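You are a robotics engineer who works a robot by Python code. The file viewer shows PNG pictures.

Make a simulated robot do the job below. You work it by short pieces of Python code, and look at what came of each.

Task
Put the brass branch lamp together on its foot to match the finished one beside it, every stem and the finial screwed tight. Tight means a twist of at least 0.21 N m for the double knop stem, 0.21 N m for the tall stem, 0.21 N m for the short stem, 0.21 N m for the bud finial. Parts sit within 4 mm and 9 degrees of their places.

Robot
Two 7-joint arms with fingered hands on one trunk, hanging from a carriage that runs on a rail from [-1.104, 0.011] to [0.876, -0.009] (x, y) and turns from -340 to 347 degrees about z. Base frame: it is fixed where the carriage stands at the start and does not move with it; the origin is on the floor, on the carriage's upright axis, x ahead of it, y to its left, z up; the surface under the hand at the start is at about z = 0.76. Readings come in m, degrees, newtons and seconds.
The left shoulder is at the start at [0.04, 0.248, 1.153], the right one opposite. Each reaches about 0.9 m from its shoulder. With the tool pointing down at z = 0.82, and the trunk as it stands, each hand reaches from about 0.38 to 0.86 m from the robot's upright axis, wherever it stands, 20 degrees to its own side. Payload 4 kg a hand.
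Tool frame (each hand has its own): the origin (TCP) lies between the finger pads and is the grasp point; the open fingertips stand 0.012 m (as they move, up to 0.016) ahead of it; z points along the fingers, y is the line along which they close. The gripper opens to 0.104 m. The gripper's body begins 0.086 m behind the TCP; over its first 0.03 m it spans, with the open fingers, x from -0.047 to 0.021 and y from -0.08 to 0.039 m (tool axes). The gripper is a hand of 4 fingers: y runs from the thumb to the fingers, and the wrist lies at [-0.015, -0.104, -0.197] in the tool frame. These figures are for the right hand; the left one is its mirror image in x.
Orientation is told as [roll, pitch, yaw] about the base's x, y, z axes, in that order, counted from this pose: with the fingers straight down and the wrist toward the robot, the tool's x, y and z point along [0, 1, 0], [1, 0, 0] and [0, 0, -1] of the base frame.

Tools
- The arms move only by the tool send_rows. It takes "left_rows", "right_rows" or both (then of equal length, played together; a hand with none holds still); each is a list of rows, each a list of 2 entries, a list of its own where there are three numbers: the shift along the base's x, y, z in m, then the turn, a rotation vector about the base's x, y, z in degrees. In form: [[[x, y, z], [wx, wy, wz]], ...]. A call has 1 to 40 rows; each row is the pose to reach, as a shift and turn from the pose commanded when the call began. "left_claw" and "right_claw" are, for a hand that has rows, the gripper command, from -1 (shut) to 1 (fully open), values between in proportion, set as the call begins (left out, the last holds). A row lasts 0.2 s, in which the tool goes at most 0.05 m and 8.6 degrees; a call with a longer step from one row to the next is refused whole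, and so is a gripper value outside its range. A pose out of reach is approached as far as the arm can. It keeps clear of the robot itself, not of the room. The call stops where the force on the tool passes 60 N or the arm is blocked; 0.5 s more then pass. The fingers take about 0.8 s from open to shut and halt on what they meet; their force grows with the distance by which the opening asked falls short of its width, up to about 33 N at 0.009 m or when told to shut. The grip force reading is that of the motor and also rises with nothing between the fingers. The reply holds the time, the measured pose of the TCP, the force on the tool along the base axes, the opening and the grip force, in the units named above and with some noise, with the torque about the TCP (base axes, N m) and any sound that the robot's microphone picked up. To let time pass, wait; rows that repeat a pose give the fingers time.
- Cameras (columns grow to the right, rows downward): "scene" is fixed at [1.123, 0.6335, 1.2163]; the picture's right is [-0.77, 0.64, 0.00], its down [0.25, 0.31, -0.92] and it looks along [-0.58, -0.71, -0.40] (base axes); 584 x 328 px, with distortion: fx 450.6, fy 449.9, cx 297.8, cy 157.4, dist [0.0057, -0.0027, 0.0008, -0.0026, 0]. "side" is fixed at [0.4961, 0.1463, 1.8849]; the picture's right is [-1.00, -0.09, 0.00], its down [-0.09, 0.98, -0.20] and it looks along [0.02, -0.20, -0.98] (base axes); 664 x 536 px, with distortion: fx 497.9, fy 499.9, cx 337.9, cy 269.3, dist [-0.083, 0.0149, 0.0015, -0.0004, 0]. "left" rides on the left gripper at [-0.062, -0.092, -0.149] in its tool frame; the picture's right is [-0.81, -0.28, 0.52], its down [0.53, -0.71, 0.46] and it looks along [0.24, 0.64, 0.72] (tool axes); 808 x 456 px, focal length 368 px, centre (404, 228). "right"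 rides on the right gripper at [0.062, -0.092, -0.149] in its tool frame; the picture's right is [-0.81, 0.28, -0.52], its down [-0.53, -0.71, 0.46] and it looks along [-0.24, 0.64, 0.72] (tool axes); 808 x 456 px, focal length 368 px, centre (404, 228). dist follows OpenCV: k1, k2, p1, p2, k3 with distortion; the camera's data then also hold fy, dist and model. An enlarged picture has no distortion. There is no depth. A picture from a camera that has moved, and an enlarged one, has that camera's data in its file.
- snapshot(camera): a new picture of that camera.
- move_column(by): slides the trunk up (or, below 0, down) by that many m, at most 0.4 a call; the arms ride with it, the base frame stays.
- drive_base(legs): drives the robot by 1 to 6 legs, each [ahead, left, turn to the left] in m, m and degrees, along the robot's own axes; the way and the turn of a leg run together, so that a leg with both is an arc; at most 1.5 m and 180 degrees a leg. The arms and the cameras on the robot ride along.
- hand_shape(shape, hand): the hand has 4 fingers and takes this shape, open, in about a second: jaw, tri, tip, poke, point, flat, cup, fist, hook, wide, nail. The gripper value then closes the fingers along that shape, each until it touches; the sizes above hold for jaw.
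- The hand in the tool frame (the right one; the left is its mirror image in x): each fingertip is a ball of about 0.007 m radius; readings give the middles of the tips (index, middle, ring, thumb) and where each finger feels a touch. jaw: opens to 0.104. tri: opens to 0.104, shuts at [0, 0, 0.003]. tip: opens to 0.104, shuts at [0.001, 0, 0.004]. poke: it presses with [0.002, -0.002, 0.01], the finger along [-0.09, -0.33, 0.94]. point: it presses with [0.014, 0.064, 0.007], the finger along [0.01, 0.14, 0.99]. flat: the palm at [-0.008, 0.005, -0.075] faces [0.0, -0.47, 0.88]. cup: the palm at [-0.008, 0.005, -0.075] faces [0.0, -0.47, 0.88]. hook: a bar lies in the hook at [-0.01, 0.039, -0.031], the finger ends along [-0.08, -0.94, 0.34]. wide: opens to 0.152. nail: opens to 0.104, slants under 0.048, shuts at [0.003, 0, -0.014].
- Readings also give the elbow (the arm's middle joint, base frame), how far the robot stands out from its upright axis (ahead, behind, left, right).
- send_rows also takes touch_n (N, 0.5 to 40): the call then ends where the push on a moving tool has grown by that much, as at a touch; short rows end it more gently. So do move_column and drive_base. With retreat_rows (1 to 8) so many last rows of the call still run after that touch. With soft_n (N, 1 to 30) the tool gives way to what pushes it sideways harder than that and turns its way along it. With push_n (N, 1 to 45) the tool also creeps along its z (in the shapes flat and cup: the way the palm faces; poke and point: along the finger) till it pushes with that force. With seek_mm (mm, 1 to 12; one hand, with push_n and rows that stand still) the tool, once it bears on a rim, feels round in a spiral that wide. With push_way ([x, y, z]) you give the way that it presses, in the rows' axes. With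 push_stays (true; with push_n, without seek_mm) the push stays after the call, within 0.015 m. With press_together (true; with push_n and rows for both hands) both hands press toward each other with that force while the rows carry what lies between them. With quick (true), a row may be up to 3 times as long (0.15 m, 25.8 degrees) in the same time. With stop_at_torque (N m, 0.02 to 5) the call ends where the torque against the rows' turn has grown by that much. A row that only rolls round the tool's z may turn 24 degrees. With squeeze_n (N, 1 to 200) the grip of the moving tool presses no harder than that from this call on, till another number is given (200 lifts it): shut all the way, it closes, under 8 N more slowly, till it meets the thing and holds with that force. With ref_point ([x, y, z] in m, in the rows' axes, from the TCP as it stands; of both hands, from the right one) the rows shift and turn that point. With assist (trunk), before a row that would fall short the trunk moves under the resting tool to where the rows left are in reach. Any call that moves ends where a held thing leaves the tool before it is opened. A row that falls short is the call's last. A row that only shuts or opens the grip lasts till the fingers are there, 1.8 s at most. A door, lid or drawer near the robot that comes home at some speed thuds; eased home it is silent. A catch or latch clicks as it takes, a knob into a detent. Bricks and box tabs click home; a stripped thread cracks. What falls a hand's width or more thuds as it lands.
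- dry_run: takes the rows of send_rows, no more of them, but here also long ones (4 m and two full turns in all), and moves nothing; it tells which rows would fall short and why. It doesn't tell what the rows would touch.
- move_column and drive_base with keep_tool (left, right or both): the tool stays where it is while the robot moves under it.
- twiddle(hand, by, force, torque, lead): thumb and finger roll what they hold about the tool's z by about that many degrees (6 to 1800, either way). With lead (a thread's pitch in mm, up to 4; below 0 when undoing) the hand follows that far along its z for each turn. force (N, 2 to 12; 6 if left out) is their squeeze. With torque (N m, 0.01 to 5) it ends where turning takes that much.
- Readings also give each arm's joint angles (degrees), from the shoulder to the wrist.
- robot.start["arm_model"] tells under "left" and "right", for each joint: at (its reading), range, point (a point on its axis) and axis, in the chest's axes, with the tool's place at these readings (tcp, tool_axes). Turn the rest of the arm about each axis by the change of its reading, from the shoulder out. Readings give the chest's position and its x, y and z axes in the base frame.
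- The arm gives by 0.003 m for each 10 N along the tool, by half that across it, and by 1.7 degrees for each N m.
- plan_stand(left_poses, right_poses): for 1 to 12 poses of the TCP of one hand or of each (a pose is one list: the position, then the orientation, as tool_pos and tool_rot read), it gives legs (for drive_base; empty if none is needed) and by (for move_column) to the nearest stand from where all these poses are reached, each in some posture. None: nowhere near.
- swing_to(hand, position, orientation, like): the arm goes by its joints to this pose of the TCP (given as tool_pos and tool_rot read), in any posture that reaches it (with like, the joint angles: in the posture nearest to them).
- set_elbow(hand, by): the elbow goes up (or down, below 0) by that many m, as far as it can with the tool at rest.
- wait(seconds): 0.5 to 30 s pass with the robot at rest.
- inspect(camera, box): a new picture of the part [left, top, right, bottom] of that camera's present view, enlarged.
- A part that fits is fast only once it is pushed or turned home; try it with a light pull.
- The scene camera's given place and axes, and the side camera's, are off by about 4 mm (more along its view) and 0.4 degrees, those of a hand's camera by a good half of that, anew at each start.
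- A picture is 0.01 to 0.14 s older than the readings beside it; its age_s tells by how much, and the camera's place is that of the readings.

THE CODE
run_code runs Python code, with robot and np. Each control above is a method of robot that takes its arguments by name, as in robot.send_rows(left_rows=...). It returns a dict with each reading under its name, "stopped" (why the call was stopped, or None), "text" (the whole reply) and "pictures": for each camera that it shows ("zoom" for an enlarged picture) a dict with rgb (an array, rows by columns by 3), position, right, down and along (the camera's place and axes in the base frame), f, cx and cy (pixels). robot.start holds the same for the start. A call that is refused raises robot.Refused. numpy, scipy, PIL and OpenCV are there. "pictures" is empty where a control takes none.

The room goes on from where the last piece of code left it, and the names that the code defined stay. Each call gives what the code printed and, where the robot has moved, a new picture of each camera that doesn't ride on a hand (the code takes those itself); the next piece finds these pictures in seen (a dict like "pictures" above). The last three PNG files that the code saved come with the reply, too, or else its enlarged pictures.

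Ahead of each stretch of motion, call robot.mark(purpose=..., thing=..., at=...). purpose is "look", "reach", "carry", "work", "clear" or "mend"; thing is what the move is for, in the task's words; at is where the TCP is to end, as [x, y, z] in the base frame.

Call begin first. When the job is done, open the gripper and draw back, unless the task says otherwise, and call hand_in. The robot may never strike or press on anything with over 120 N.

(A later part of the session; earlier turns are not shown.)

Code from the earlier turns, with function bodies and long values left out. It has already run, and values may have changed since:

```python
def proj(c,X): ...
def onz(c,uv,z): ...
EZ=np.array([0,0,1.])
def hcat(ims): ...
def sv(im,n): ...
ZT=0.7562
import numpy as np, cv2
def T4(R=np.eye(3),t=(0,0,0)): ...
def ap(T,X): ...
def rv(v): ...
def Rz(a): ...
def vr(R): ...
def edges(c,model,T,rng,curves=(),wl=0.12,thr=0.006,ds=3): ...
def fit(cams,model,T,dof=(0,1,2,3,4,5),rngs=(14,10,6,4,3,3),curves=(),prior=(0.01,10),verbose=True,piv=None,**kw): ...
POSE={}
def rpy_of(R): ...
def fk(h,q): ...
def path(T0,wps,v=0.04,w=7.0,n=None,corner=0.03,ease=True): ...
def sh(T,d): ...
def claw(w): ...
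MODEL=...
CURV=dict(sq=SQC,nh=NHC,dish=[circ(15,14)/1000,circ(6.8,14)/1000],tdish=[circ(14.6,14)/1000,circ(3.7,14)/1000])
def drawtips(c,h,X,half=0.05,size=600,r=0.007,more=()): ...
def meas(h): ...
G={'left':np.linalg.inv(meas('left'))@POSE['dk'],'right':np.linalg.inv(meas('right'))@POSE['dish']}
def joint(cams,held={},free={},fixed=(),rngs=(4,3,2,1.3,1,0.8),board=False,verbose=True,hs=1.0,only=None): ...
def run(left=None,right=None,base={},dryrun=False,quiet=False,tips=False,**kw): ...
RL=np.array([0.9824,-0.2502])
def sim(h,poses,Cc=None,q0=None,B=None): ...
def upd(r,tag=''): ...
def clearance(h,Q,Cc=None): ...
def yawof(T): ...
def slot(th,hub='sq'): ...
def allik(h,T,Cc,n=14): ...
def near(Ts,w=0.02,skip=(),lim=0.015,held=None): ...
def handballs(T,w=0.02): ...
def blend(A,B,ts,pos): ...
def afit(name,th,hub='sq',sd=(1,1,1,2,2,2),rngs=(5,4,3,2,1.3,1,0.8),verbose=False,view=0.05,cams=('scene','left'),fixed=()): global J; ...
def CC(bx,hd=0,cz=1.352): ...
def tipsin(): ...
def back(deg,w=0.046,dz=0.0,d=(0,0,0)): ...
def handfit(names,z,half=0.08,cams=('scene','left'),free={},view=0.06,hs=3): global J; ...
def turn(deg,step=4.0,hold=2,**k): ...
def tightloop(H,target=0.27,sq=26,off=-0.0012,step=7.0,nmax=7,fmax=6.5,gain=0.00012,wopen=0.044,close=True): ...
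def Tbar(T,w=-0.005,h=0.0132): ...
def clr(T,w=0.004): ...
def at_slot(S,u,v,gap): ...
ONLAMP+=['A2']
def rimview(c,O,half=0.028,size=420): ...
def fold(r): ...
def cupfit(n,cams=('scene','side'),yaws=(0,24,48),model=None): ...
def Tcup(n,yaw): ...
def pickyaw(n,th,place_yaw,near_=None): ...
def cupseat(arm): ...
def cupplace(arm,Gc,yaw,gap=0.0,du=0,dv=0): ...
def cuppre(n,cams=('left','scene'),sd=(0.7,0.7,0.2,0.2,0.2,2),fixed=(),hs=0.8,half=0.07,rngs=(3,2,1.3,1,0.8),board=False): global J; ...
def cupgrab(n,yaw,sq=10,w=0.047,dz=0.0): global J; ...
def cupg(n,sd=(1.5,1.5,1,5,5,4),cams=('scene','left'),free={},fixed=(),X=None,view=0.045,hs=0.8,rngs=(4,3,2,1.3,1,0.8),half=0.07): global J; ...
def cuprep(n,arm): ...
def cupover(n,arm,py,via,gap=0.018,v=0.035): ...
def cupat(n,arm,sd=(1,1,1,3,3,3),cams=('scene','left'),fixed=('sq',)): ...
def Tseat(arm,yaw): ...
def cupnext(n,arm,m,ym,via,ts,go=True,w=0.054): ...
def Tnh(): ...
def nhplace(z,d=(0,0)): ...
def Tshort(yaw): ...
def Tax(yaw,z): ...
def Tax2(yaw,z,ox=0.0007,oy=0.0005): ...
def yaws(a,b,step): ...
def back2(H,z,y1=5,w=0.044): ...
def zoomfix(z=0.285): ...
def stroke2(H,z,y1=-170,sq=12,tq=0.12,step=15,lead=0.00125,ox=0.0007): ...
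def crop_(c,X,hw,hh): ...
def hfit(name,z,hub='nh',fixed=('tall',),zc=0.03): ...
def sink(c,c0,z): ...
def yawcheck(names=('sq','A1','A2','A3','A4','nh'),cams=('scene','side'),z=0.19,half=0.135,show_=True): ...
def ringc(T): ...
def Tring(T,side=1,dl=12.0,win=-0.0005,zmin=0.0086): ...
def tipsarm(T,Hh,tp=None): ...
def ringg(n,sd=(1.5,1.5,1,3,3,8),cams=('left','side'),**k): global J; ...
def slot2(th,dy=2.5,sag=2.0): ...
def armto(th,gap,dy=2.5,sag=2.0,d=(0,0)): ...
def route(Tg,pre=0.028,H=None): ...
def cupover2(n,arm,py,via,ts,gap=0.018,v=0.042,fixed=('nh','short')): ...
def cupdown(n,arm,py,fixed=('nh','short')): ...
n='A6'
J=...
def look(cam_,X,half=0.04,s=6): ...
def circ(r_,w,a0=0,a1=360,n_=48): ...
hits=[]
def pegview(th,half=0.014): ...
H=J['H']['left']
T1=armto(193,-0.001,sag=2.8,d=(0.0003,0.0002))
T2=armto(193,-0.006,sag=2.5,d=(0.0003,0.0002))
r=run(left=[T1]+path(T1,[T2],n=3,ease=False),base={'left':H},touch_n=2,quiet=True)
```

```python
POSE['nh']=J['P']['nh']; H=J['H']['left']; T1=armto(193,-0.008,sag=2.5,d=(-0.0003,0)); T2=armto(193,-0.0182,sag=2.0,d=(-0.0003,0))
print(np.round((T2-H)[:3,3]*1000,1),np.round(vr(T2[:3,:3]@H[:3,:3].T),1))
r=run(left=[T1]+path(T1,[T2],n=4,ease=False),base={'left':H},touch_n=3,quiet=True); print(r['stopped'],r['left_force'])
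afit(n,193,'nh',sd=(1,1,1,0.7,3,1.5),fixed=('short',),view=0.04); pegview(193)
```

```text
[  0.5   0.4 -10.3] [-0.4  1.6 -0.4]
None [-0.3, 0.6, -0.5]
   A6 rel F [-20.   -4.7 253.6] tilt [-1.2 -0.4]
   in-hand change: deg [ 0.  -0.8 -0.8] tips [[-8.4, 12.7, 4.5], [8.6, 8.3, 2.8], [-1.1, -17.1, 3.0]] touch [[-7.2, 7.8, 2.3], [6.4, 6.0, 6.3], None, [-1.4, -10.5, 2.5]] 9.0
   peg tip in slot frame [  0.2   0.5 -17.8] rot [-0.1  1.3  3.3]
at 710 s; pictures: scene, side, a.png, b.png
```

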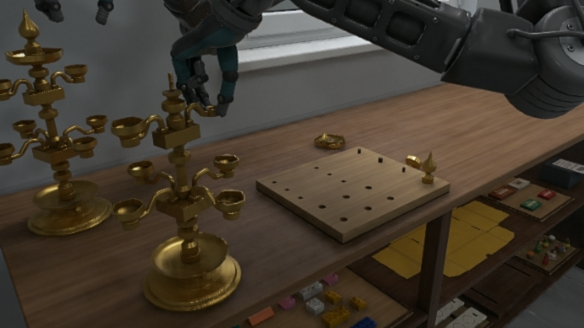

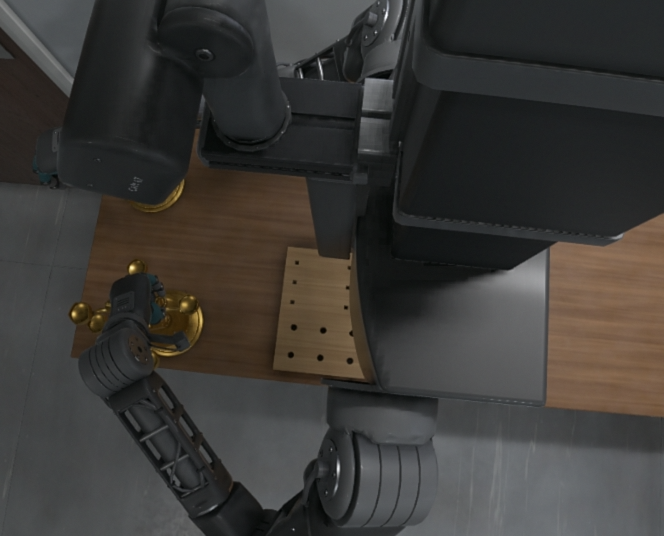

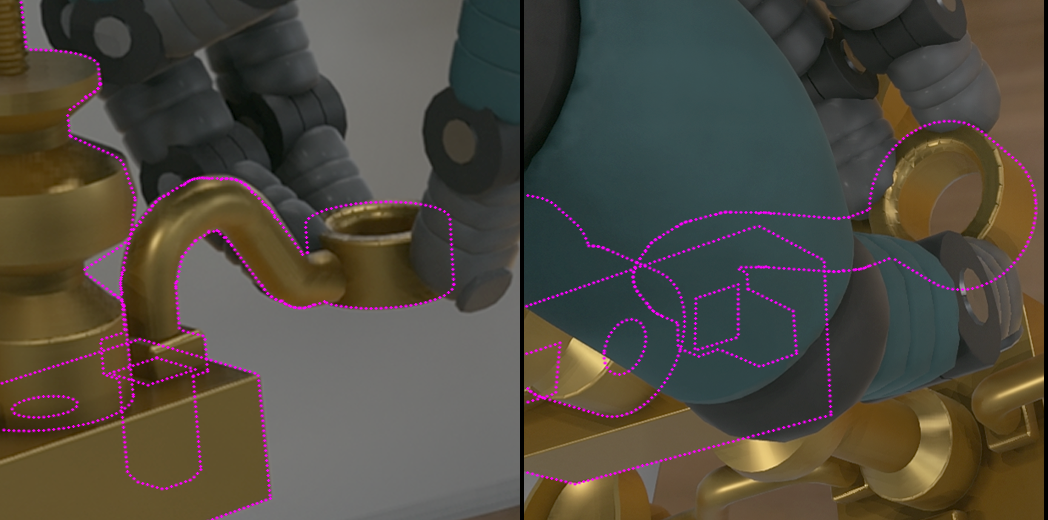

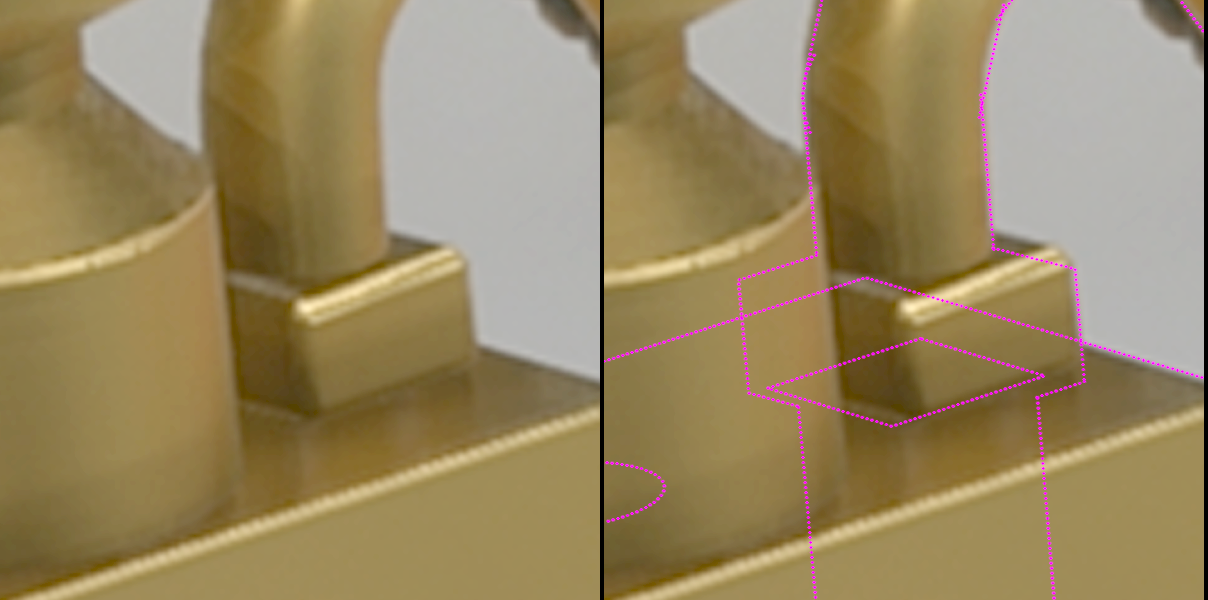

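```python
S=slot(193,'nh'); POSE['nh']=J['P']['nh']; POSE['A6']=T4(S[:3,:3]@Rz(3.0)@rv([0,4.6,0]),ap(S,[0.0008,0,0.0005])); ONLAMP.append('A6')
Jc=J; O=ap(POSE['c6'],[0,0,0.008]); c=look('scene',O,0.04); best=[]
for y in (0,18,36,54):
    T=fit([c],MODEL['c6'],POSE['c6']@T4(Rz(y)),curves=CURV['c6'],rngs=(8,6,4,3),prior=(0.002,8),verbose=False); X_,uv,N,w=edges(c,MODEL['c6'],T,4,curves=CURV['c6'])
    best.append((np.sum(w*(np.abs(np.sum((proj(c,ap(T,X_))-uv)*N,1))<1.2)),y,T)); print(y,round(best[-1][0]),np.round(T[:3,3],4),np.round(T[:3,2],2),np.round(vr(POSE['c6'][:3,:3].T@T[:3,:3]),1))
T=max(best,key=lambda b:b[0])[2]
sv(hcat([drawtips(c,None,O,0.035,size=520,more=[]),drawtips(c,None,O,0.035,size=520,more=[(MODEL['c6'],T,CURV['c6'])])]),'a.png')
def Tc6(T,tl=45,roll=0,side=1):
    a=T[:3,2]; az=np.arctan2(a[1],a[0]); hdir=np.array([np.cos(az),np.sin(az),0]); z=-(hdir*np.sin(np.radians(tl))+EZ*np.cos(np.radians(tl)))
    y=side*np.cross(EZ,hdir); R=np.c_[np.cross(y,z),y,z]; R=rv(a*roll)@R; c0=ap(T,[0,0,0.0139]); return T4(R,c0-0.0035*R[:,2]+0.0008*R[:,1])
for bx in (0.406,0.3,0.2,0.1):
    for tl in (40,50):
        Tg=Tc6(POSE['c6'],tl); Cc=CC(bx,0,1.355); qs=allik('left',Tg,Cc,8)
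        print(bx,tl,np.round(Tg[:3,1],2),[(np.round(q).astype(int).tolist(),np.round(ap(Cc,fk('left',q)[1])[3],2).tolist(),{k:v for k,v in clearance('left',q,Cc).items() if k!='table'}) for q in qs[:2]])
```

```text
0 91 [0.2924 0.0373 0.7676] [-0.86 -0.14  0.5 ] [-0.6 -4.8  1.5]
18 107 [0.2869 0.0332 0.7644] [-0.87 -0.17  0.46] [-0.3 -7.3 29. ]
36 110 [0.2859 0.0326 0.764 ] [-0.86 -0.18  0.47] [ 0.3 -6.6 32.3]
54 108 [0.2919 0.0372 0.7669] [-0.84 -0.23  0.5 ] [ 3.3 -6.  42.2]
0.406 40 [ 0.17 -0.98  0.  ] [([0, 15, -141, 88, -63, -93, 53], [0.42, 0.32, 1.04], {}), ([1, 13, -144, 88, 120, 95, -126], [0.43, 0.31, 1.03], {})]
0.406 50 [ 0.17 -0.98  0.  ] [([-11, 18, -130, 78, -78, -91, 48], [0.37, 0.33, 1.05], {}), ([-4, 10, -144, 78, -65, -101, 51], [0.4, 0.29, 1.03], {})]
0.3 40 [ 0.17 -0.98  0.  ] [([0, 31, -121, 101, -70, -74, 44], [0.32, 0.39, 1.06], {}), ([13, 22, -138, 101, -59, -87, 50], [0.39, 0.35, 1.05], {})]
0.3 50 [ 0.17 -0.98  0.  ] [([-27, 33, -89, 93, -99, -60, 42], [0.21, 0.4, 1.1], {}), ([12, 14, -144, 93, -59, -97, 49], [0.38, 0.31, 1.04], {})]
0.2 40 [ 0.17 -0.98  0.  ] [([2, 38, -107, 108, -65, -61, 38], [0.24, 0.42, 1.08], {}), ([16, 33, -123, 108, -59, -70, 43], [0.3, 0.4, 1.07], {})]
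0.2 50 [ 0.17 -0.98  0.  ] [([-49, 25, -49, 101, 62, 27, -135], [0.02, 0.37, 1.14], {}), ([26, 17, -142, 101, -53, -91, 50], [0.36, 0.33, 1.06], {})]
0.1 40 [ 0.17 -0.98  0.  ] [([15, 39, -106, 110, -53, -55, 36], [0.2, 0.43, 1.09], {}), ([28, 35, -121, 110, -49, -63, 44], [0.26, 0.41, 1.1], {})]
0.1 50 [ 0.17 -0.98  0.  ] [([-10, 38, -82, 105, -74, -46, 30], [0.1, 0.42, 1.08], {}), ([18, 34, -114, 105, -62, -65, 40], [0.22, 0.41, 1.08], {})]
at 710 s; pictures: a.png
```

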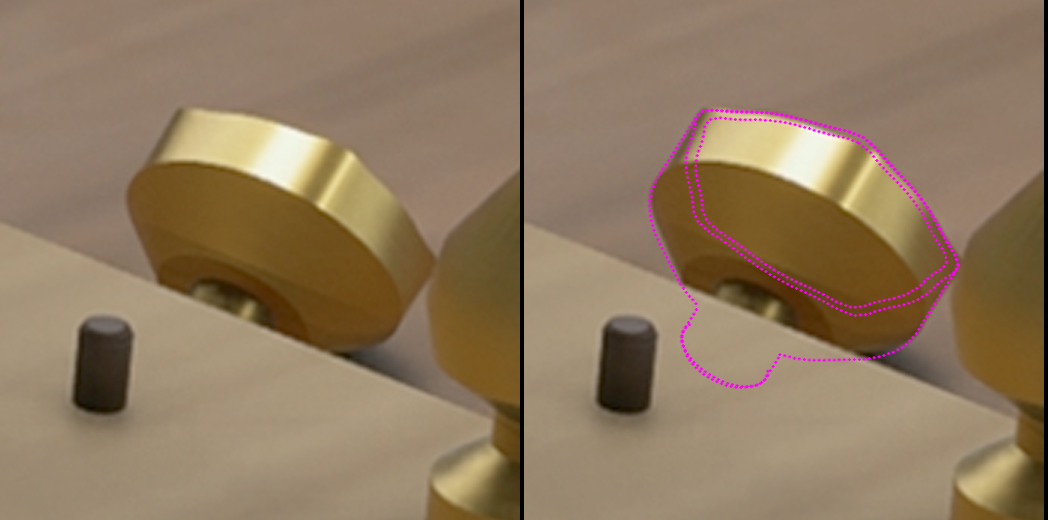

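```python
J=Jc; H=J['H']['left']; POSE['c6']=POSE['c6']@T4(Rz(33))
def to_c6(tl,roll=0):
    Tg=Tc6(POSE['c6'],tl,roll); Tpre=sh(Tg,-0.032*Tg[:3,2]); e=Tpre[:3,3]
    wp=[sh(H,[-0.003,0,0.028])]+blend(H,Tpre,[0.05,0.2,0.45,0.75,0.95],[[0.775,0.045,1.05],[0.69,0.02,0.96],[0.56,0.0,0.895],[0.38,0.015,0.875],e+[0.02,0,0.045]])+[Tpre]
    return Tg,path(H,wp,v=0.045,w=7,corner=0.02)
for tl in (38,45):
    Tg,p=to_c6(tl); print(tl,len(p),np.round(rpy_of(Tg[:3,:3]),1)); nr=near([H]+p+[Tg],w=0.052,lim=0.025); Q=sim('left',p+[Tg]); print(Q[:,3].max())
    ok=run(left=p+[Tg,sh(Tg,0.004*Tg[:3,2])],base={'left':H},dryrun=True)
    print('  lowest',np.round(min((X[2]-r_-ZT)*1000 for X,r_,_ in zip(*handballs(Tg,0.052))),1))
```

```text
38 20 [ 38.   0. -80.]
  near {'A6': (np.float64(9.3), 'ring', 0), 'c6': (np.float64(4.3), 'thumb', 21), 'short': (np.float64(16.1), 'ring', 0), 'nh': (np.float64(23.7), 'middle', 0), 'board': (np.float64(16.8), 'middle', 21)}
  sim left [ -39.   32.  -85.   89. -102.  -57.   49.] e 0.000 sw -75 min j2 32 elb [0.27 0.39 1.13] {'table': (0.027, 'knuckle', 20)}
138.88505725605273
22 rows: every row is in reach
  lowest 5.0
45 20 [ 45.   0. -80.]
  near {'A6': (np.float64(9.3), 'ring', 0), 'c6': (np.float64(4.3), 'thumb', 21), 'short': (np.float64(16.1), 'ring', 0), 'nh': (np.float64(23.7), 'middle', 0), 'board': (np.float64(17.5), 'middle', 21)}
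  sim left [ -38.   29.  -87.   83. -108.  -63.   50.] e 0.000 sw -74 min j2 29 elb [0.27 0.38 1.12] {'table': (0.022, 'knuckle', 20)}
138.9890973906371
22 rows: every row is in reach
  lowest 4.2
at 710 s; pictures: scene, side
```

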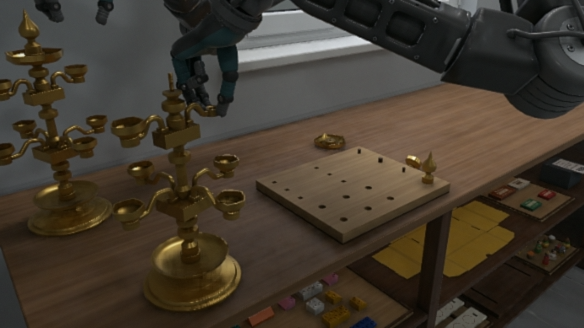

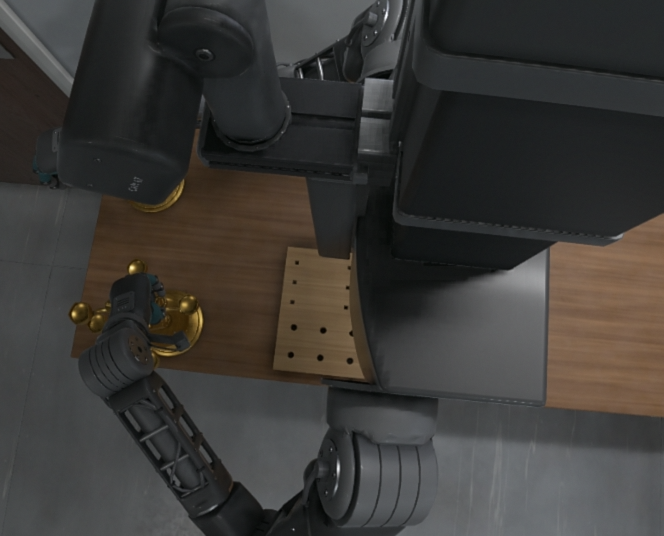

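```python
Tg,p=to_c6(46); n='c6'
robot.mark(purpose='clear',thing='short arm in its slot',at=sh(H,[0,0,0.028])[:3,3].round(3).tolist())
r=run(left=[H],base={'left':H},left_claw=claw(0.054),quiet=True); print(r['left_width'],r['left_finger_force'])
robot.mark(purpose='reach',thing='cup',at=Tg[:3,3].round(3).tolist())
r=run(left=p,base={'left':H})
O=ap(POSE[n],[0,0,0.012]); cs={c_:look(c_,O,0.06,s={'left':3}.get(c_,6)) for c_ in ('left','scene')}; best=[]
for y in (-30,-15,0,15,30):
    T=fit(list(cs.values()),MODEL[n],POSE[n]@T4(Rz(y)),curves=CURV[n],rngs=(16,10,6,4,3),prior=(0.003,6),verbose=False); s_=0
    for c in cs.values():
        X_,uv,N,w=edges(c,MODEL[n],T,4,curves=CURV[n]); s_+=np.sum(w*(np.abs(np.sum((proj(c,ap(T,X_))-uv)*N,1))<1.2))
    best.append((s_,y,T)); print(y,round(s_),np.round(T[:3,3],4),np.round(T[:3,2],2),np.round(vr(POSE[n][:3,:3].T@T[:3,:3]),1))
T=max(best,key=lambda b:b[0])[2]
sv(hcat([drawtips(c,'left',O,0.045,size=520,more=[(MODEL[n],T,CURV[n])]) for c in cs.values()]),'a.png')
```

```text
0.0535 0.0
   left rows 20 err mm [1.3 2.3 0.2] deg [-0.1 -0.  -0. ]
t=716.1  {'left joints allow a turn': [170.0, -70.0], 'stands out': [0.591, 0.364, 0.447, 0.381], 'chest position': [0.4054, -0.0039, 1.3535], 'stops so far': 2}
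  left tool_pos=[0.2539,0.0313,0.8039] tool_rot=[46.0,-0.1,-80.0] force=[0.5,-0.2,-0.4] torque=[0.01,-0.02,0.03] width=0.0539 finger_force=0.0 joint angles=[-40.0,29.0,-90.3,83.2,-108.6,-67.7,47.9] elbow=[0.2603,0.3778,1.1254]
-30 302 [0.2911 0.0369 0.7665] [-0.84 -0.16  0.52] [  0.5  -3.5 -46.9]
-15 537 [0.2907 0.0368 0.7663] [-0.83 -0.15  0.54] [-0.6 -1.9  2.4]
0 388 [0.292  0.0386 0.766 ] [-0.81 -0.27  0.51] [ 4.2 -6.5  6.9]
15 388 [0.2919 0.0386 0.766 ] [-0.81 -0.26  0.52] [ 4.2 -6.   6.5]
30 325 [0.2916 0.0369 0.7667] [-0.85 -0.17  0.5 ] [-2.  -4.4 13.5]
at 716 s; pictures: scene, side, a.png
```

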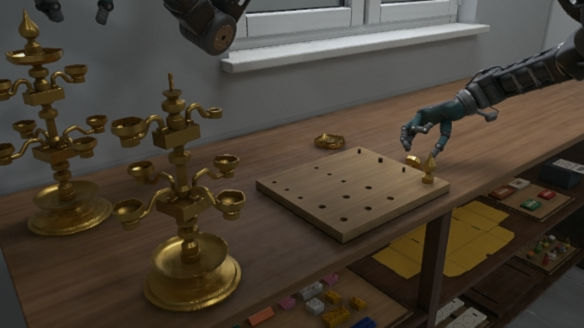

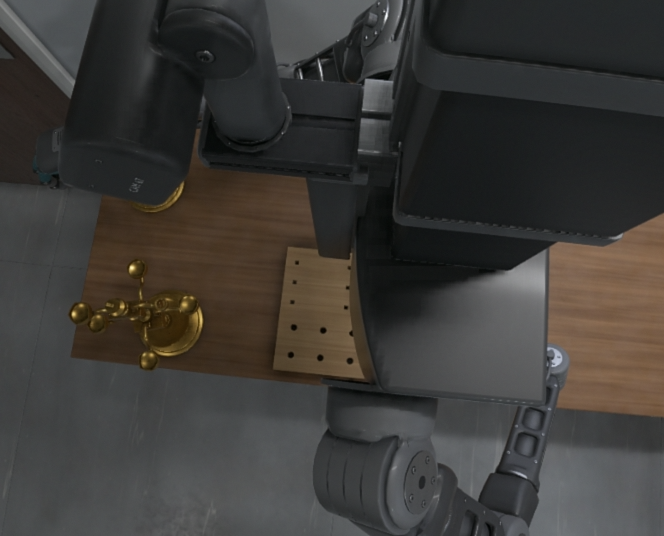

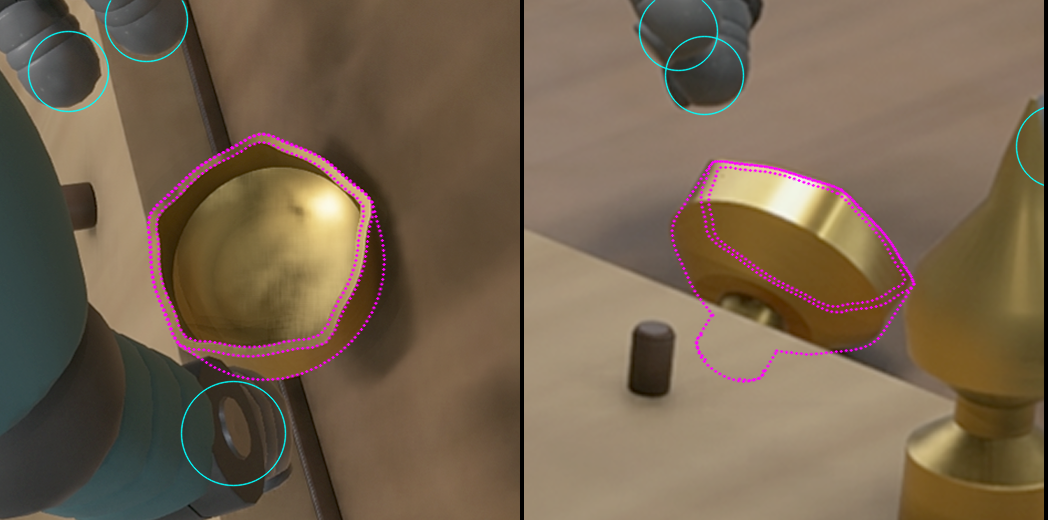

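```python
POSE[n]=T; cuppre(n,sd=(0.7,0.7,0.5,1.5,1.5,2)); H=J['H']['left']; Tg=Tc6(POSE[n],47); print(np.round(POSE[n][:3,2],2),np.round((Tg-H)[:3,3]*1000,1)); near([Tg],w=0.054,lim=0.02)
print('  lowest',np.round(min((X[2]-r_-ZT)*1000 for X,r_,_ in zip(*handballs(Tg,0.054))),1))
p=path(H,[sh(Tg,-0.016*Tg[:3,2]),Tg],n=5,corner=0.004)
if run(left=p,base={'left':H},dryrun=True):
    r=run(left=p,base={'left':H},quiet=True,touch_n=3)
    cuppre(n,sd=(0.3,0.3,0.3,0.7,0.7,1)); Hh=J['H']['left']; Tn=Tc6(POSE[n],47); print('  err',np.round((Hh-Tn)[:3,3]*1000,1),r['stopped'])
    r=run(left=[Tn,Tn,Tn],base={'left':Hh},left_claw=-1,squeeze_n=10,quiet=True)
    if r['left_finger_force']<8: r=upd(robot.wait(seconds=0.5))
    G['left']=np.linalg.inv(Tn)@POSE[n]; cupg(n)
```

```text
left/c6 359/469 0.18 | scene/c6 278/415 0.27
    h left [-0.6 -1.   2.1 -0.  -0.  -0. ] sd [0.6 0.4 0.4 0.1 0.1 0.1]
    p c6 [ 0.2 -0.3  0.2  0.2 -0.4  1.8] sd [0.4 0.3 0.2 0.6 0.4 0.6]
   c6 [0.2909 0.0364 0.7665] phase 60.6 hand-off [-35.6  -5.7  35.2]
[-0.83 -0.18  0.53] [ 21.8   1.8 -25.4]
  near {'c6': (np.float64(5.4), 'thumb', 0), 'board': (np.float64(16.4), 'middle', 0)}
  lowest 3.2
5 rows: every row is in reach
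   left/c6 318/463 0.11 | scene/c6 277/409 0.23
    h left [ 0.1  0.3 -0.5  0.  -0.   0. ] sd [0.5 0.3 0.3 0.1 0.1 0.1]
    p c6 [ 0.  -0.1  0.1 -0.4  0.4 -0.6] sd [0.2 0.2 0.1 0.5 0.4 0.5]
   c6 [0.2909 0.0364 0.7666] phase 59.8 hand-off [-11.2  -3.3   6.6]
  err [ 2.7  0.3 -3.2] None
   scene/left 272/427 0.47 | left/left 229/453 0.21
    h left [ 1.  -1.1 -0.3 -0.  -0.  -0. ] sd [0.7 0.6 0.5 0.1 0.1 0.1]
    g left [ 0.9  0.4 -3.   3.4 -4.6  4.4] sd [0.2 0.3 0.5 0.5 0.5 1.1]
   c6 rel F [-595.2  -40.9   10.8] tilt [-58.2 -27.7]
   in-hand change: deg [ 4.4  2.2 -5.3] tips [[-8.6, 22.1, 4.7], [8.9, 22.7, 3.8], [-0.4, -24.4, 3.4]] touch [[-7.2, 16.7, 3.8], [7.9, 16.5, 4.2], None, [0.0, -20.9, 3.7]] 10.1
   tips in part [[-20.1, -13.1, 19.7], [-6.6, -23.8, 16.9], [13.4, 19.8, 14.9]] part yaw 69.1
at 719 s; pictures: scene, side, a.png
```

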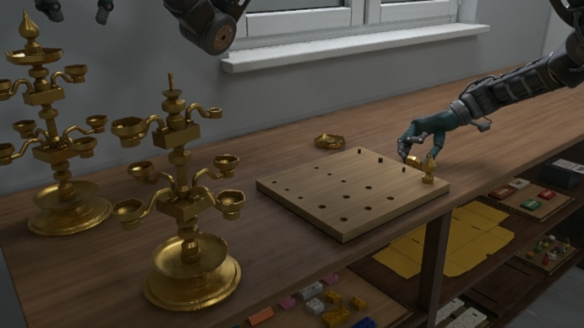

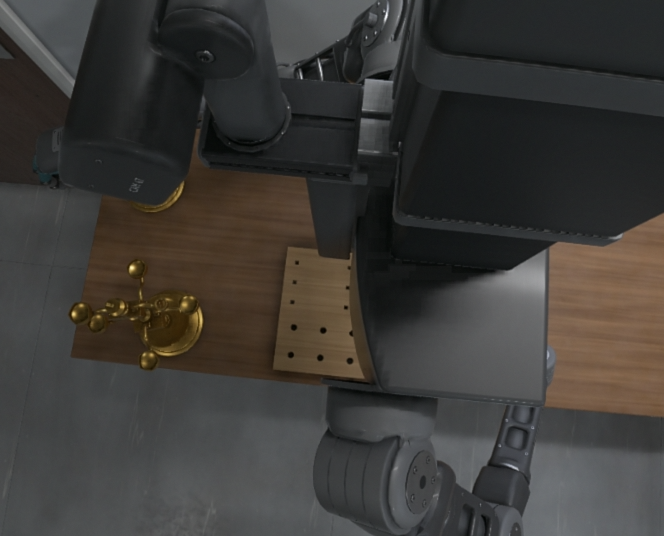

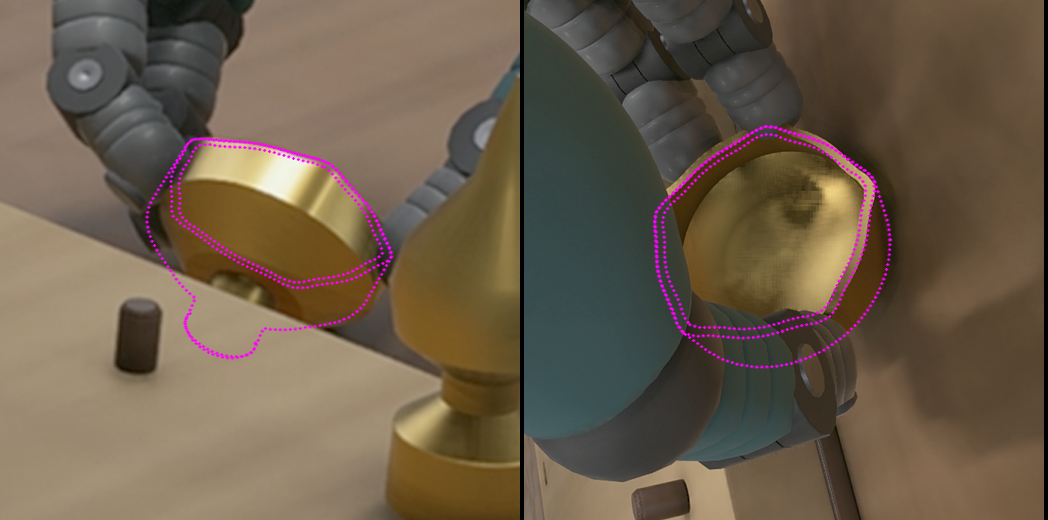

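```python
def cupsearch(n,G0,phases=(-24,-12,0,12,24),cams=('scene','left')):
    global J
    H=meas('left'); O=ap(H@G0,[0,0,0.01]); cs={c_:look(c_,O,0.06,s={'left':4}.get(c_,6)) for c_ in cams}; best=[]
    for y in phases:
        Jx=joint(cs,held={'left':(MODEL[n],G0@T4(Rz(y)),CURV[n],(1.5,1.5,1.2,4,4,8))},hs=0.8,rngs=(8,5,3,2,1.3,1,0.8),verbose=False); s_=0
        for c in Jx['C'].values():
            X_,uv,N,w=edges(c,MODEL[n],Jx['W']['left'],4,curves=CURV[n]); s_+=np.sum(w*(np.abs(np.sum((proj(c,ap(Jx['W']['left'],X_))-uv)*N,1))<1.2))
        best.append((s_,y,Jx)); print(y,round(s_),np.round(vr(G0[:3,:3].T@Jx['G']['left'][:3,:3]),1),np.round((Jx['G']['left']-G0)[:3,3]*1000,1))
    J=max(best,key=lambda b:b[0])[2]; G['left']=J['G']['left']; tipsin()
    sv(hcat([drawtips(c,'left',O,0.04,size=600,more=[(MODEL[n],J['W']['left'],CURV[n])]) for c in J['C'].values()]),'a.png')
cupsearch(n,np.linalg.inv(Tn)@POSE[n])
```

```text
-24 253 [ 4.2 -4.9  5.3] [ 0.7 -0.9  3. ]
-12 233 [ 3.8 -4.8  5.8] [ 1.  -0.9  3.1]
0 245 [  3.6 -11.2  11.1] [ 2.2 -1.1  3.1]
12 218 [  2.  -15.2   4. ] [ 2.8 -0.8  2.8]
24 208 [ 4.4 -8.6 15.1] [ 1.2 -1.1  2.9]
   tips in part [[-19.6, -12.6, 20.1], [-6.2, -23.6, 17.4], [14.4, 19.6, 14.7]] part yaw 70.4
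at 719 s; pictures: a.png
```

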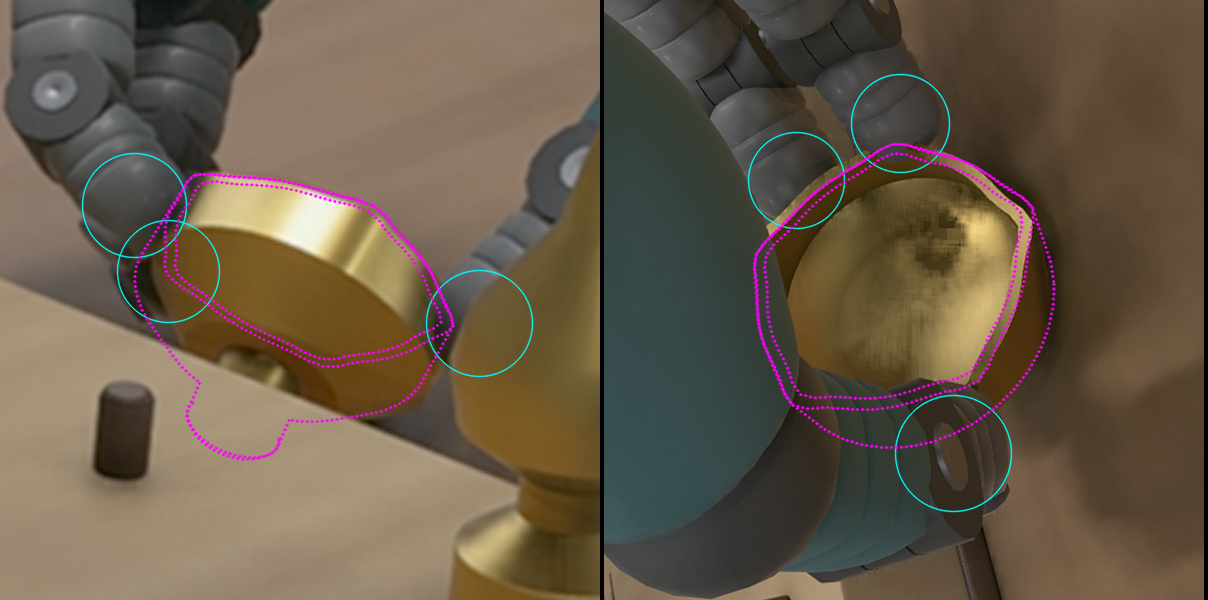

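```python
G0=np.linalg.inv(Tn)@POSE[n]; H=meas('left'); O=ap(H@G0,[0,0,0.01]); cs={c_:look(c_,O,0.06,s={'left':4}.get(c_,6)) for c_ in ('scene','left')}; best=[]
c0=ap(G0,[0,0,0.0139])
for ry in (-12,0,12):
  for rx in (-8,0,8):
    for y in (-8,4,16):
        R_=rv([rx,ry,0]); G1=T4(R_,c0-R_@c0)@G0@T4(Rz(y))
        Jx=joint(cs,held={'left':(MODEL[n],G1,CURV[n],(1.2,1.2,1.0,3,3,4))},hs=0.8,rngs=(5,3,2,1.3,1,0.8),verbose=False); s_=0
        for c in Jx['C'].values():
            X_,uv,N,w=edges(c,MODEL[n],Jx['W']['left'],4,curves=CURV[n]); s_+=np.sum(w*(np.abs(np.sum((proj(c,ap(Jx['W']['left'],X_))-uv)*N,1))<1.2))
        best.append((s_,(rx,ry,y),Jx))
best.sort(key=lambda b:-b[0])
for s_,k_,Jx in best[:5]: print(k_,round(s_),np.round(vr(Jx['G']['left'][:3,:3]@G0[:3,:3].T),1),np.round((ap(Jx['G']['left'],[0,0,0.0139])-c0)*1000,1))
J=best[0][2]; G['left']=J['G']['left']; tipsin()
sv(hcat([drawtips(c,'left',O,0.04,size=600,more=[(MODEL[n],J['W']['left'],CURV[n])]) for c in J['C'].values()]),'a.png')
sv(hcat([drawtips(c,None,O,0.04,size=600,more=[]) for c in J['C'].values()]),'b.png')
```

```text
(-8, -12, 4) 405 [-1.1 -1.6 -0.2] [ 0.3 -0.1  1.6]
(-8, 0, -8) 392 [-0.5  0.3 -0.1] [0.5 0.2 1.8]
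(0, -12, 4) 374 [-1.  -3.   0.5] [ 0.2 -0.3  1.3]
(-8, -12, -8) 371 [-1.9 -3.8  2.4] [ 0.2 -0.3  1.4]
(-8, 12, -8) 317 [ 0.5  3.7 -1.5] [0.8 0.6 2.2]
   tips in part [[-19.5, -15.0, 15.3], [-4.9, -24.6, 13.4], [11.9, 20.3, 16.1]] part yaw 58.8
at 719 s; pictures: a.png, b.png
```

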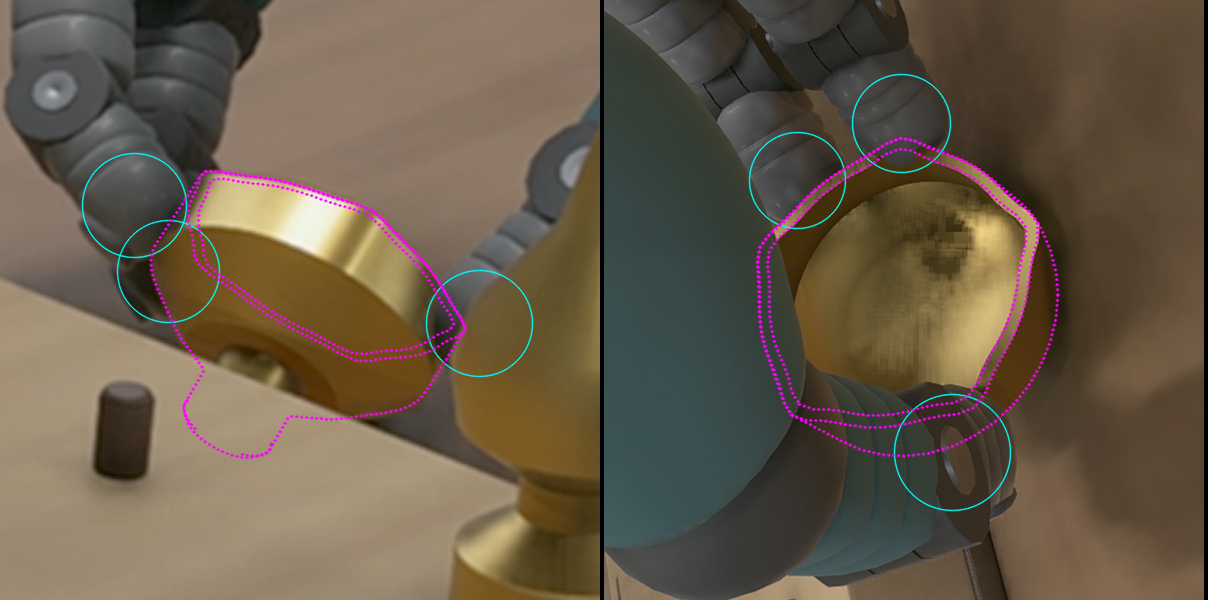

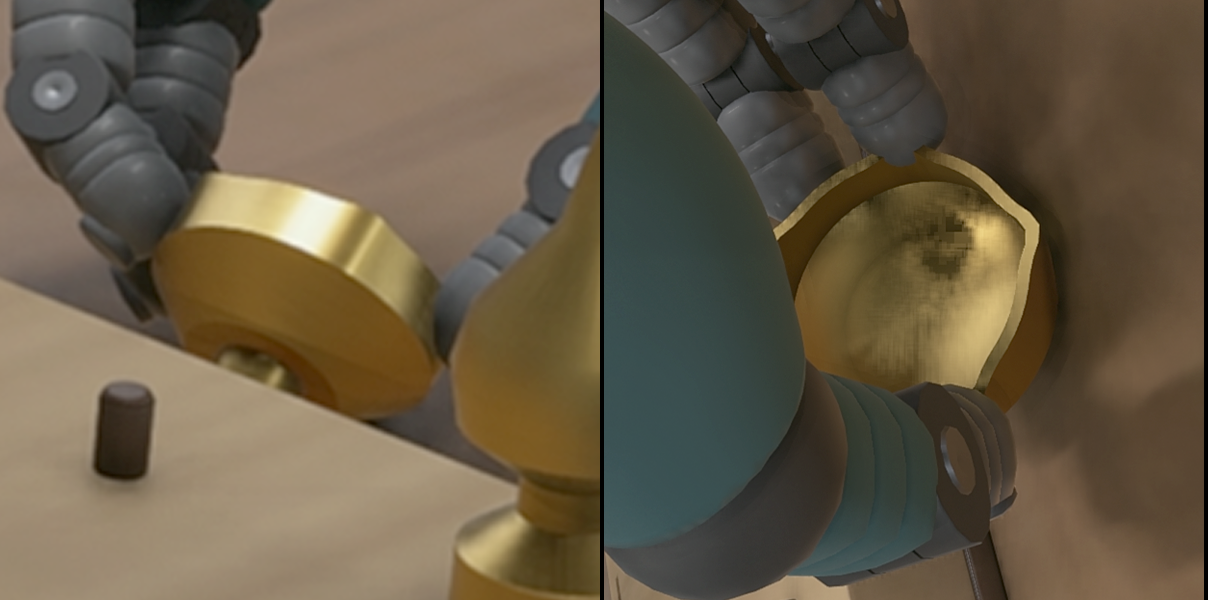

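```python
cupover2('c6','A6',-70,[[0.33,0.02,0.85],[0.45,0.005,0.875],[0.60,0.005,0.91],[0.70,0.02,0.99],[0.77,0.045,1.072]],[0.12,0.4,0.65,0.82,0.95])
```

```text
[ -4.3   0.7 -69.6]
21
  near {}
  sim left [ 24.  31. -32. 122.  59. -86. -15.] e 0.000 sw 39 min j2 29 elb [0.59 0.39 1.1 ] {'table': (0.035, 'knuckle', 0)}
139.75563004869673
  near {'A6': (np.float64(18.8), 'thumb', 0), 'short': (np.float64(21.2), 'ring', 0)}
22 rows: every row is in reach
   scene/left 214/369 0.16 | scene/A6 271/330 0.15 | scene/nh 225/314 0.14 | scene/short 261/302 0.22 | left/left 193/463 0.08 | left/A6 33/276 0.07 | left/nh 105/354 0.06 | left/short 56/212 0.20
    h left [-0.8 -1.2 -0.  -0.   0.  -0.1] sd [0.3 0.2 0.5 0.1 0.1 0.1]
    g left [ 0.1  1.  -0.4  1.4  0.3  0. ] sd [0.2 0.3 0.5 0.3 0.3 1. ]
    p A6 [ 0.2 -0.  -0.3  0.3 -0.7 -2.2] sd [0.2 0.4 0.2 0.6 0.3 0.4]
   c6 rel F [-69.4 -18.4 279.7] tilt [-3.4 -2.1]
   in-hand change: deg [ 1.  -1.  -0.1] tips [[-8.6, 22.1, 4.7], [8.9, 22.7, 3.8], [-1.7, -24.4, 3.6]] touch [[-7.8, 16.9, 4.5], [7.1, 16.2, 3.9], None, [-0.9, -20.4, 2.8]] 9.5
   tips in part [[-19.6, -15.8, 15.9], [-5.1, -25.4, 14.4], [10.6, 20.2, 16.1]] part yaw 51.9
   peg tip in ring frame [0.8 1.8 7.2] tilt [-1.5  1.2] spout 2.2
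at 724 s; pictures: scene, side, a.png
```

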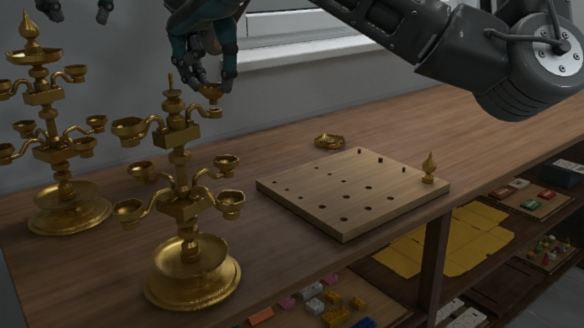

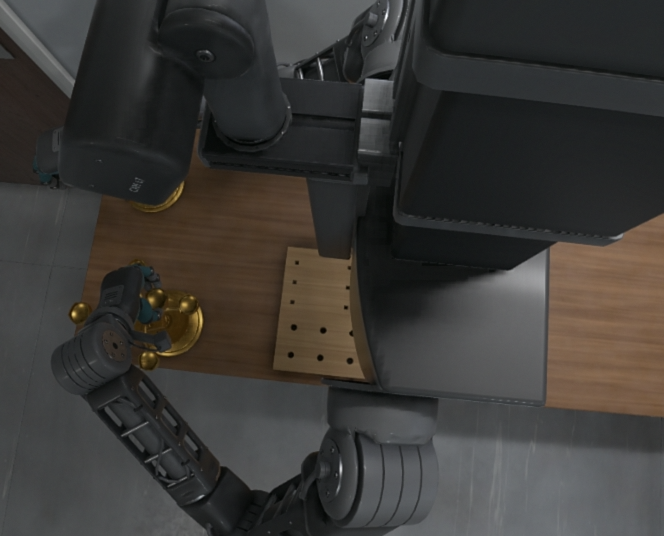

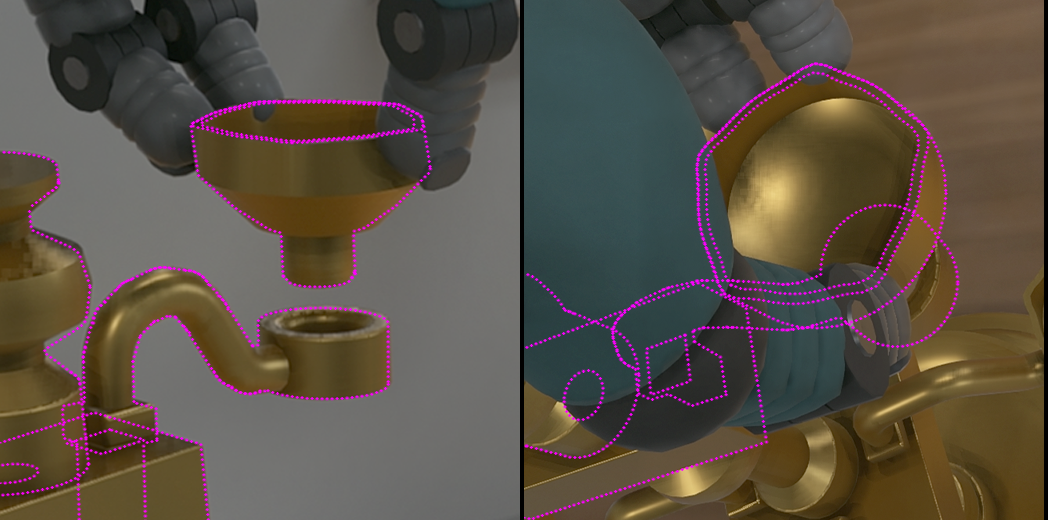

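```python
r=cupdown('c6','A6',-70)
```

```text
[-0.2  2.4 -4.1] [-0.6 -1.7 -2.3]
   left rows 7 err mm [-1.   0.6  0. ] deg [-0.3  0.5  0.1]
t=725.9  {'left joints allow a turn': [180.0, -90.0], 'stands out': [0.591, 0.094, 0.488, 0.381], 'chest position': [0.4055, -0.0038, 1.3539], 'stops so far': 2}
  left tool_pos=[0.8157,0.0605,1.042] tool_rot=[-3.2,-0.4,-71.8] force=[-0.2,-0.7,-0.4] torque=[0.04,0.03,0.0] width=0.0321 finger_force=10.0 joint angles=[21.8,32.7,-33.1,121.9,59.8,-82.1,-18.5] elbow=[0.5792,0.405,1.1008]
   scene/left 172/368 0.23 | scene/A6 235/331 0.12 | scene/nh 223/314 0.15 | scene/short 241/302 0.24 | left/left 190/466 0.11 | left/A6 9/282 0.10 | left/nh 76/353 0.13 | left/short 63/221 0.16
    h left [-0.  -1.2  0.7  0.  -0.1 -0.1] sd [0.4 0.2 0.5 0.1 0.1 0.1]
    g left [ 0.8 -0.3  0.2 -0.8 -0.8  0.2] sd [0.2 0.4 0.6 0.4 0.3 1. ]
    p A6 [ 0.  -0.1 -0.   0.   0.  -0.2] sd [0.3 0.5 0.2 0.7 0.3 0.4]
   c6 rel F [-68.1 -16.2 263.1] tilt [-5.8 -1.1]
   in-hand change: deg [-0.3  1.1 -0.1] tips [[-8.7, 21.0, 4.8], [9.8, 20.5, 2.6], [-1.7, -24.4, 3.6]] touch [[-6.7, 16.8, 4.2], [8.4, 17.1, 3.9], None, [-1.0, -20.7, 3.4]] 10.0
   tips in part [[-19.9, -14.6, 15.7], [-3.7, -24.0, 14.9], [10.0, 20.3, 16.0]] part yaw 50.0
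   peg tip in ring frame [ 0.3  0.3 -9.5] tilt [ 0.6 -0.4] spout 0.4
at 727 s; pictures: scene, side, a.png
```

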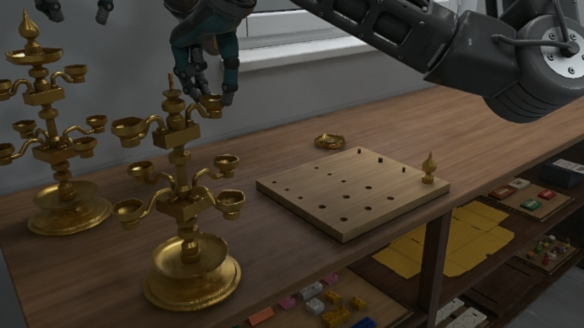

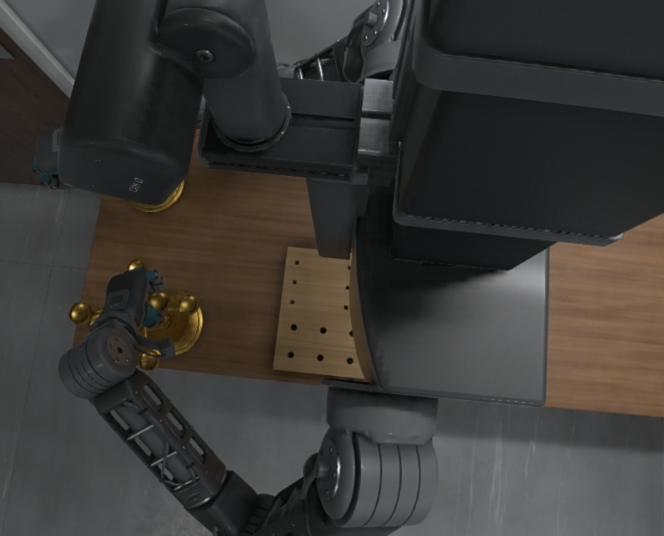

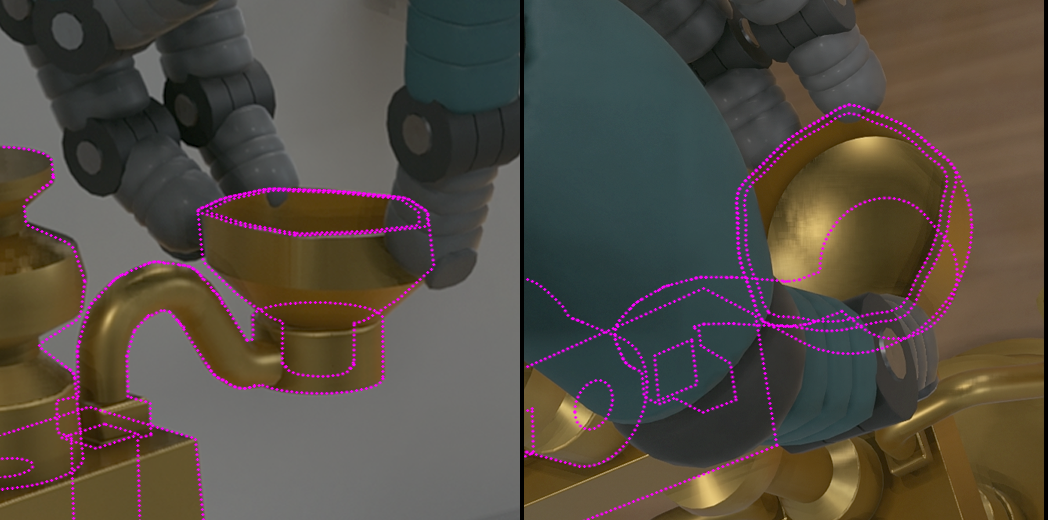

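```python
POSE['A6']=J['P']['A6']; POSE['c6']=J['W']['left'].copy(); ONLAMP.append('c6'); Jc=J
print([sorted({(round(z*1000,1),round(np.hypot(x,y)*1000,1)) for x,y,z in m}) for m in MODEL['tdish']]); print([np.round([np.hypot(*c[:,:2].T).min(),np.hypot(*c[:,:2].T).max(),c[:,2].mean()],4) for c in CURV.get('tdish',[])], yawof(POSE['tdish']))
O=POSE['tdish'][:3,3]+[0,0,0.008]; c=look('scene',O,0.06); c2=look('scene',np.r_[RL,ZT+0.33],0.075)
g=lambda im:np.clip(255*(np.asarray(im)/220.)**0.8,0,255).astype(np.uint8)
sv(g(hcat([drawtips(c,None,O,0.055,size=560,more=[]),drawtips(c,None,O,0.055,size=560,more=[(MODEL['tdish'],POSE['tdish'],CURV.get('tdish',()))]),drawtips(c2,None,np.r_[RL,ZT+0.33],0.07,size=560,more=[])])),'a.png')
```

```text
[[(np.float64(0.0), np.float64(33.0)), (np.float64(8.0), np.float64(42.5)), (np.float64(17.0), np.float64(41.0))]]
[array([0.0146, 0.0146, 0.014 ]), array([0.0037, 0.0037, 0.014 ])] 0.0
at 727 s; pictures: a.png
```

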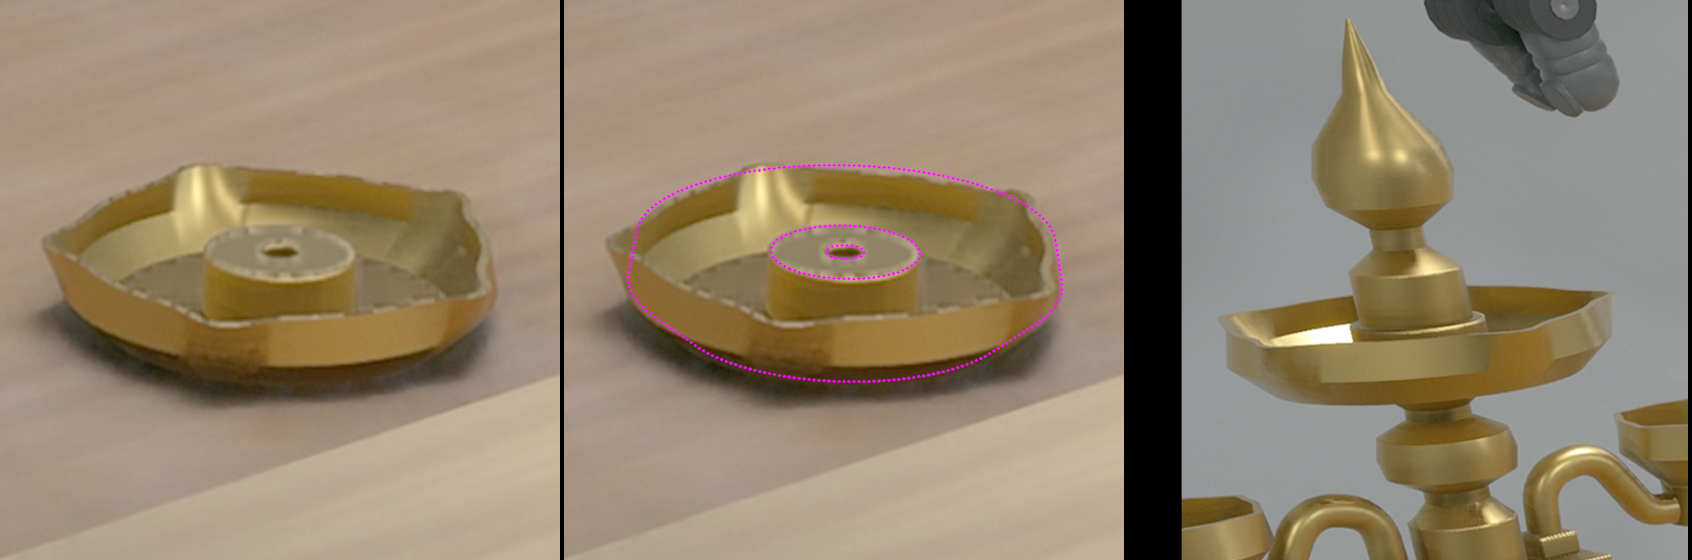

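```python
u0,v0=proj(c,O[None])[0]; rr=0.055*c['f']/((O-c['pos'])@c['R'][2])
P=np.array([onz(c,(u0+(x-280)*rr/280,v0+(y-280)*rr/280),ZT+0.017) for x,y in [(42,241),(195,166),(458,192),(491,291),(222,323)]])
d=P[:,:2]-POSE['tdish'][:2,3]; print(np.round(np.hypot(*d.T)*1000,1),np.round(np.degrees(np.arctan2(d[:,1],d[:,0]))%72,1), np.round(d.mean(0)*1000,1))
```

```text
[46.9 42.9 44.6 48.1 47.6] [35.3 35.1 31.2 31.8 33.7] [1.5 1.6]
at 727 s; pictures: none, as the robot has not moved
```

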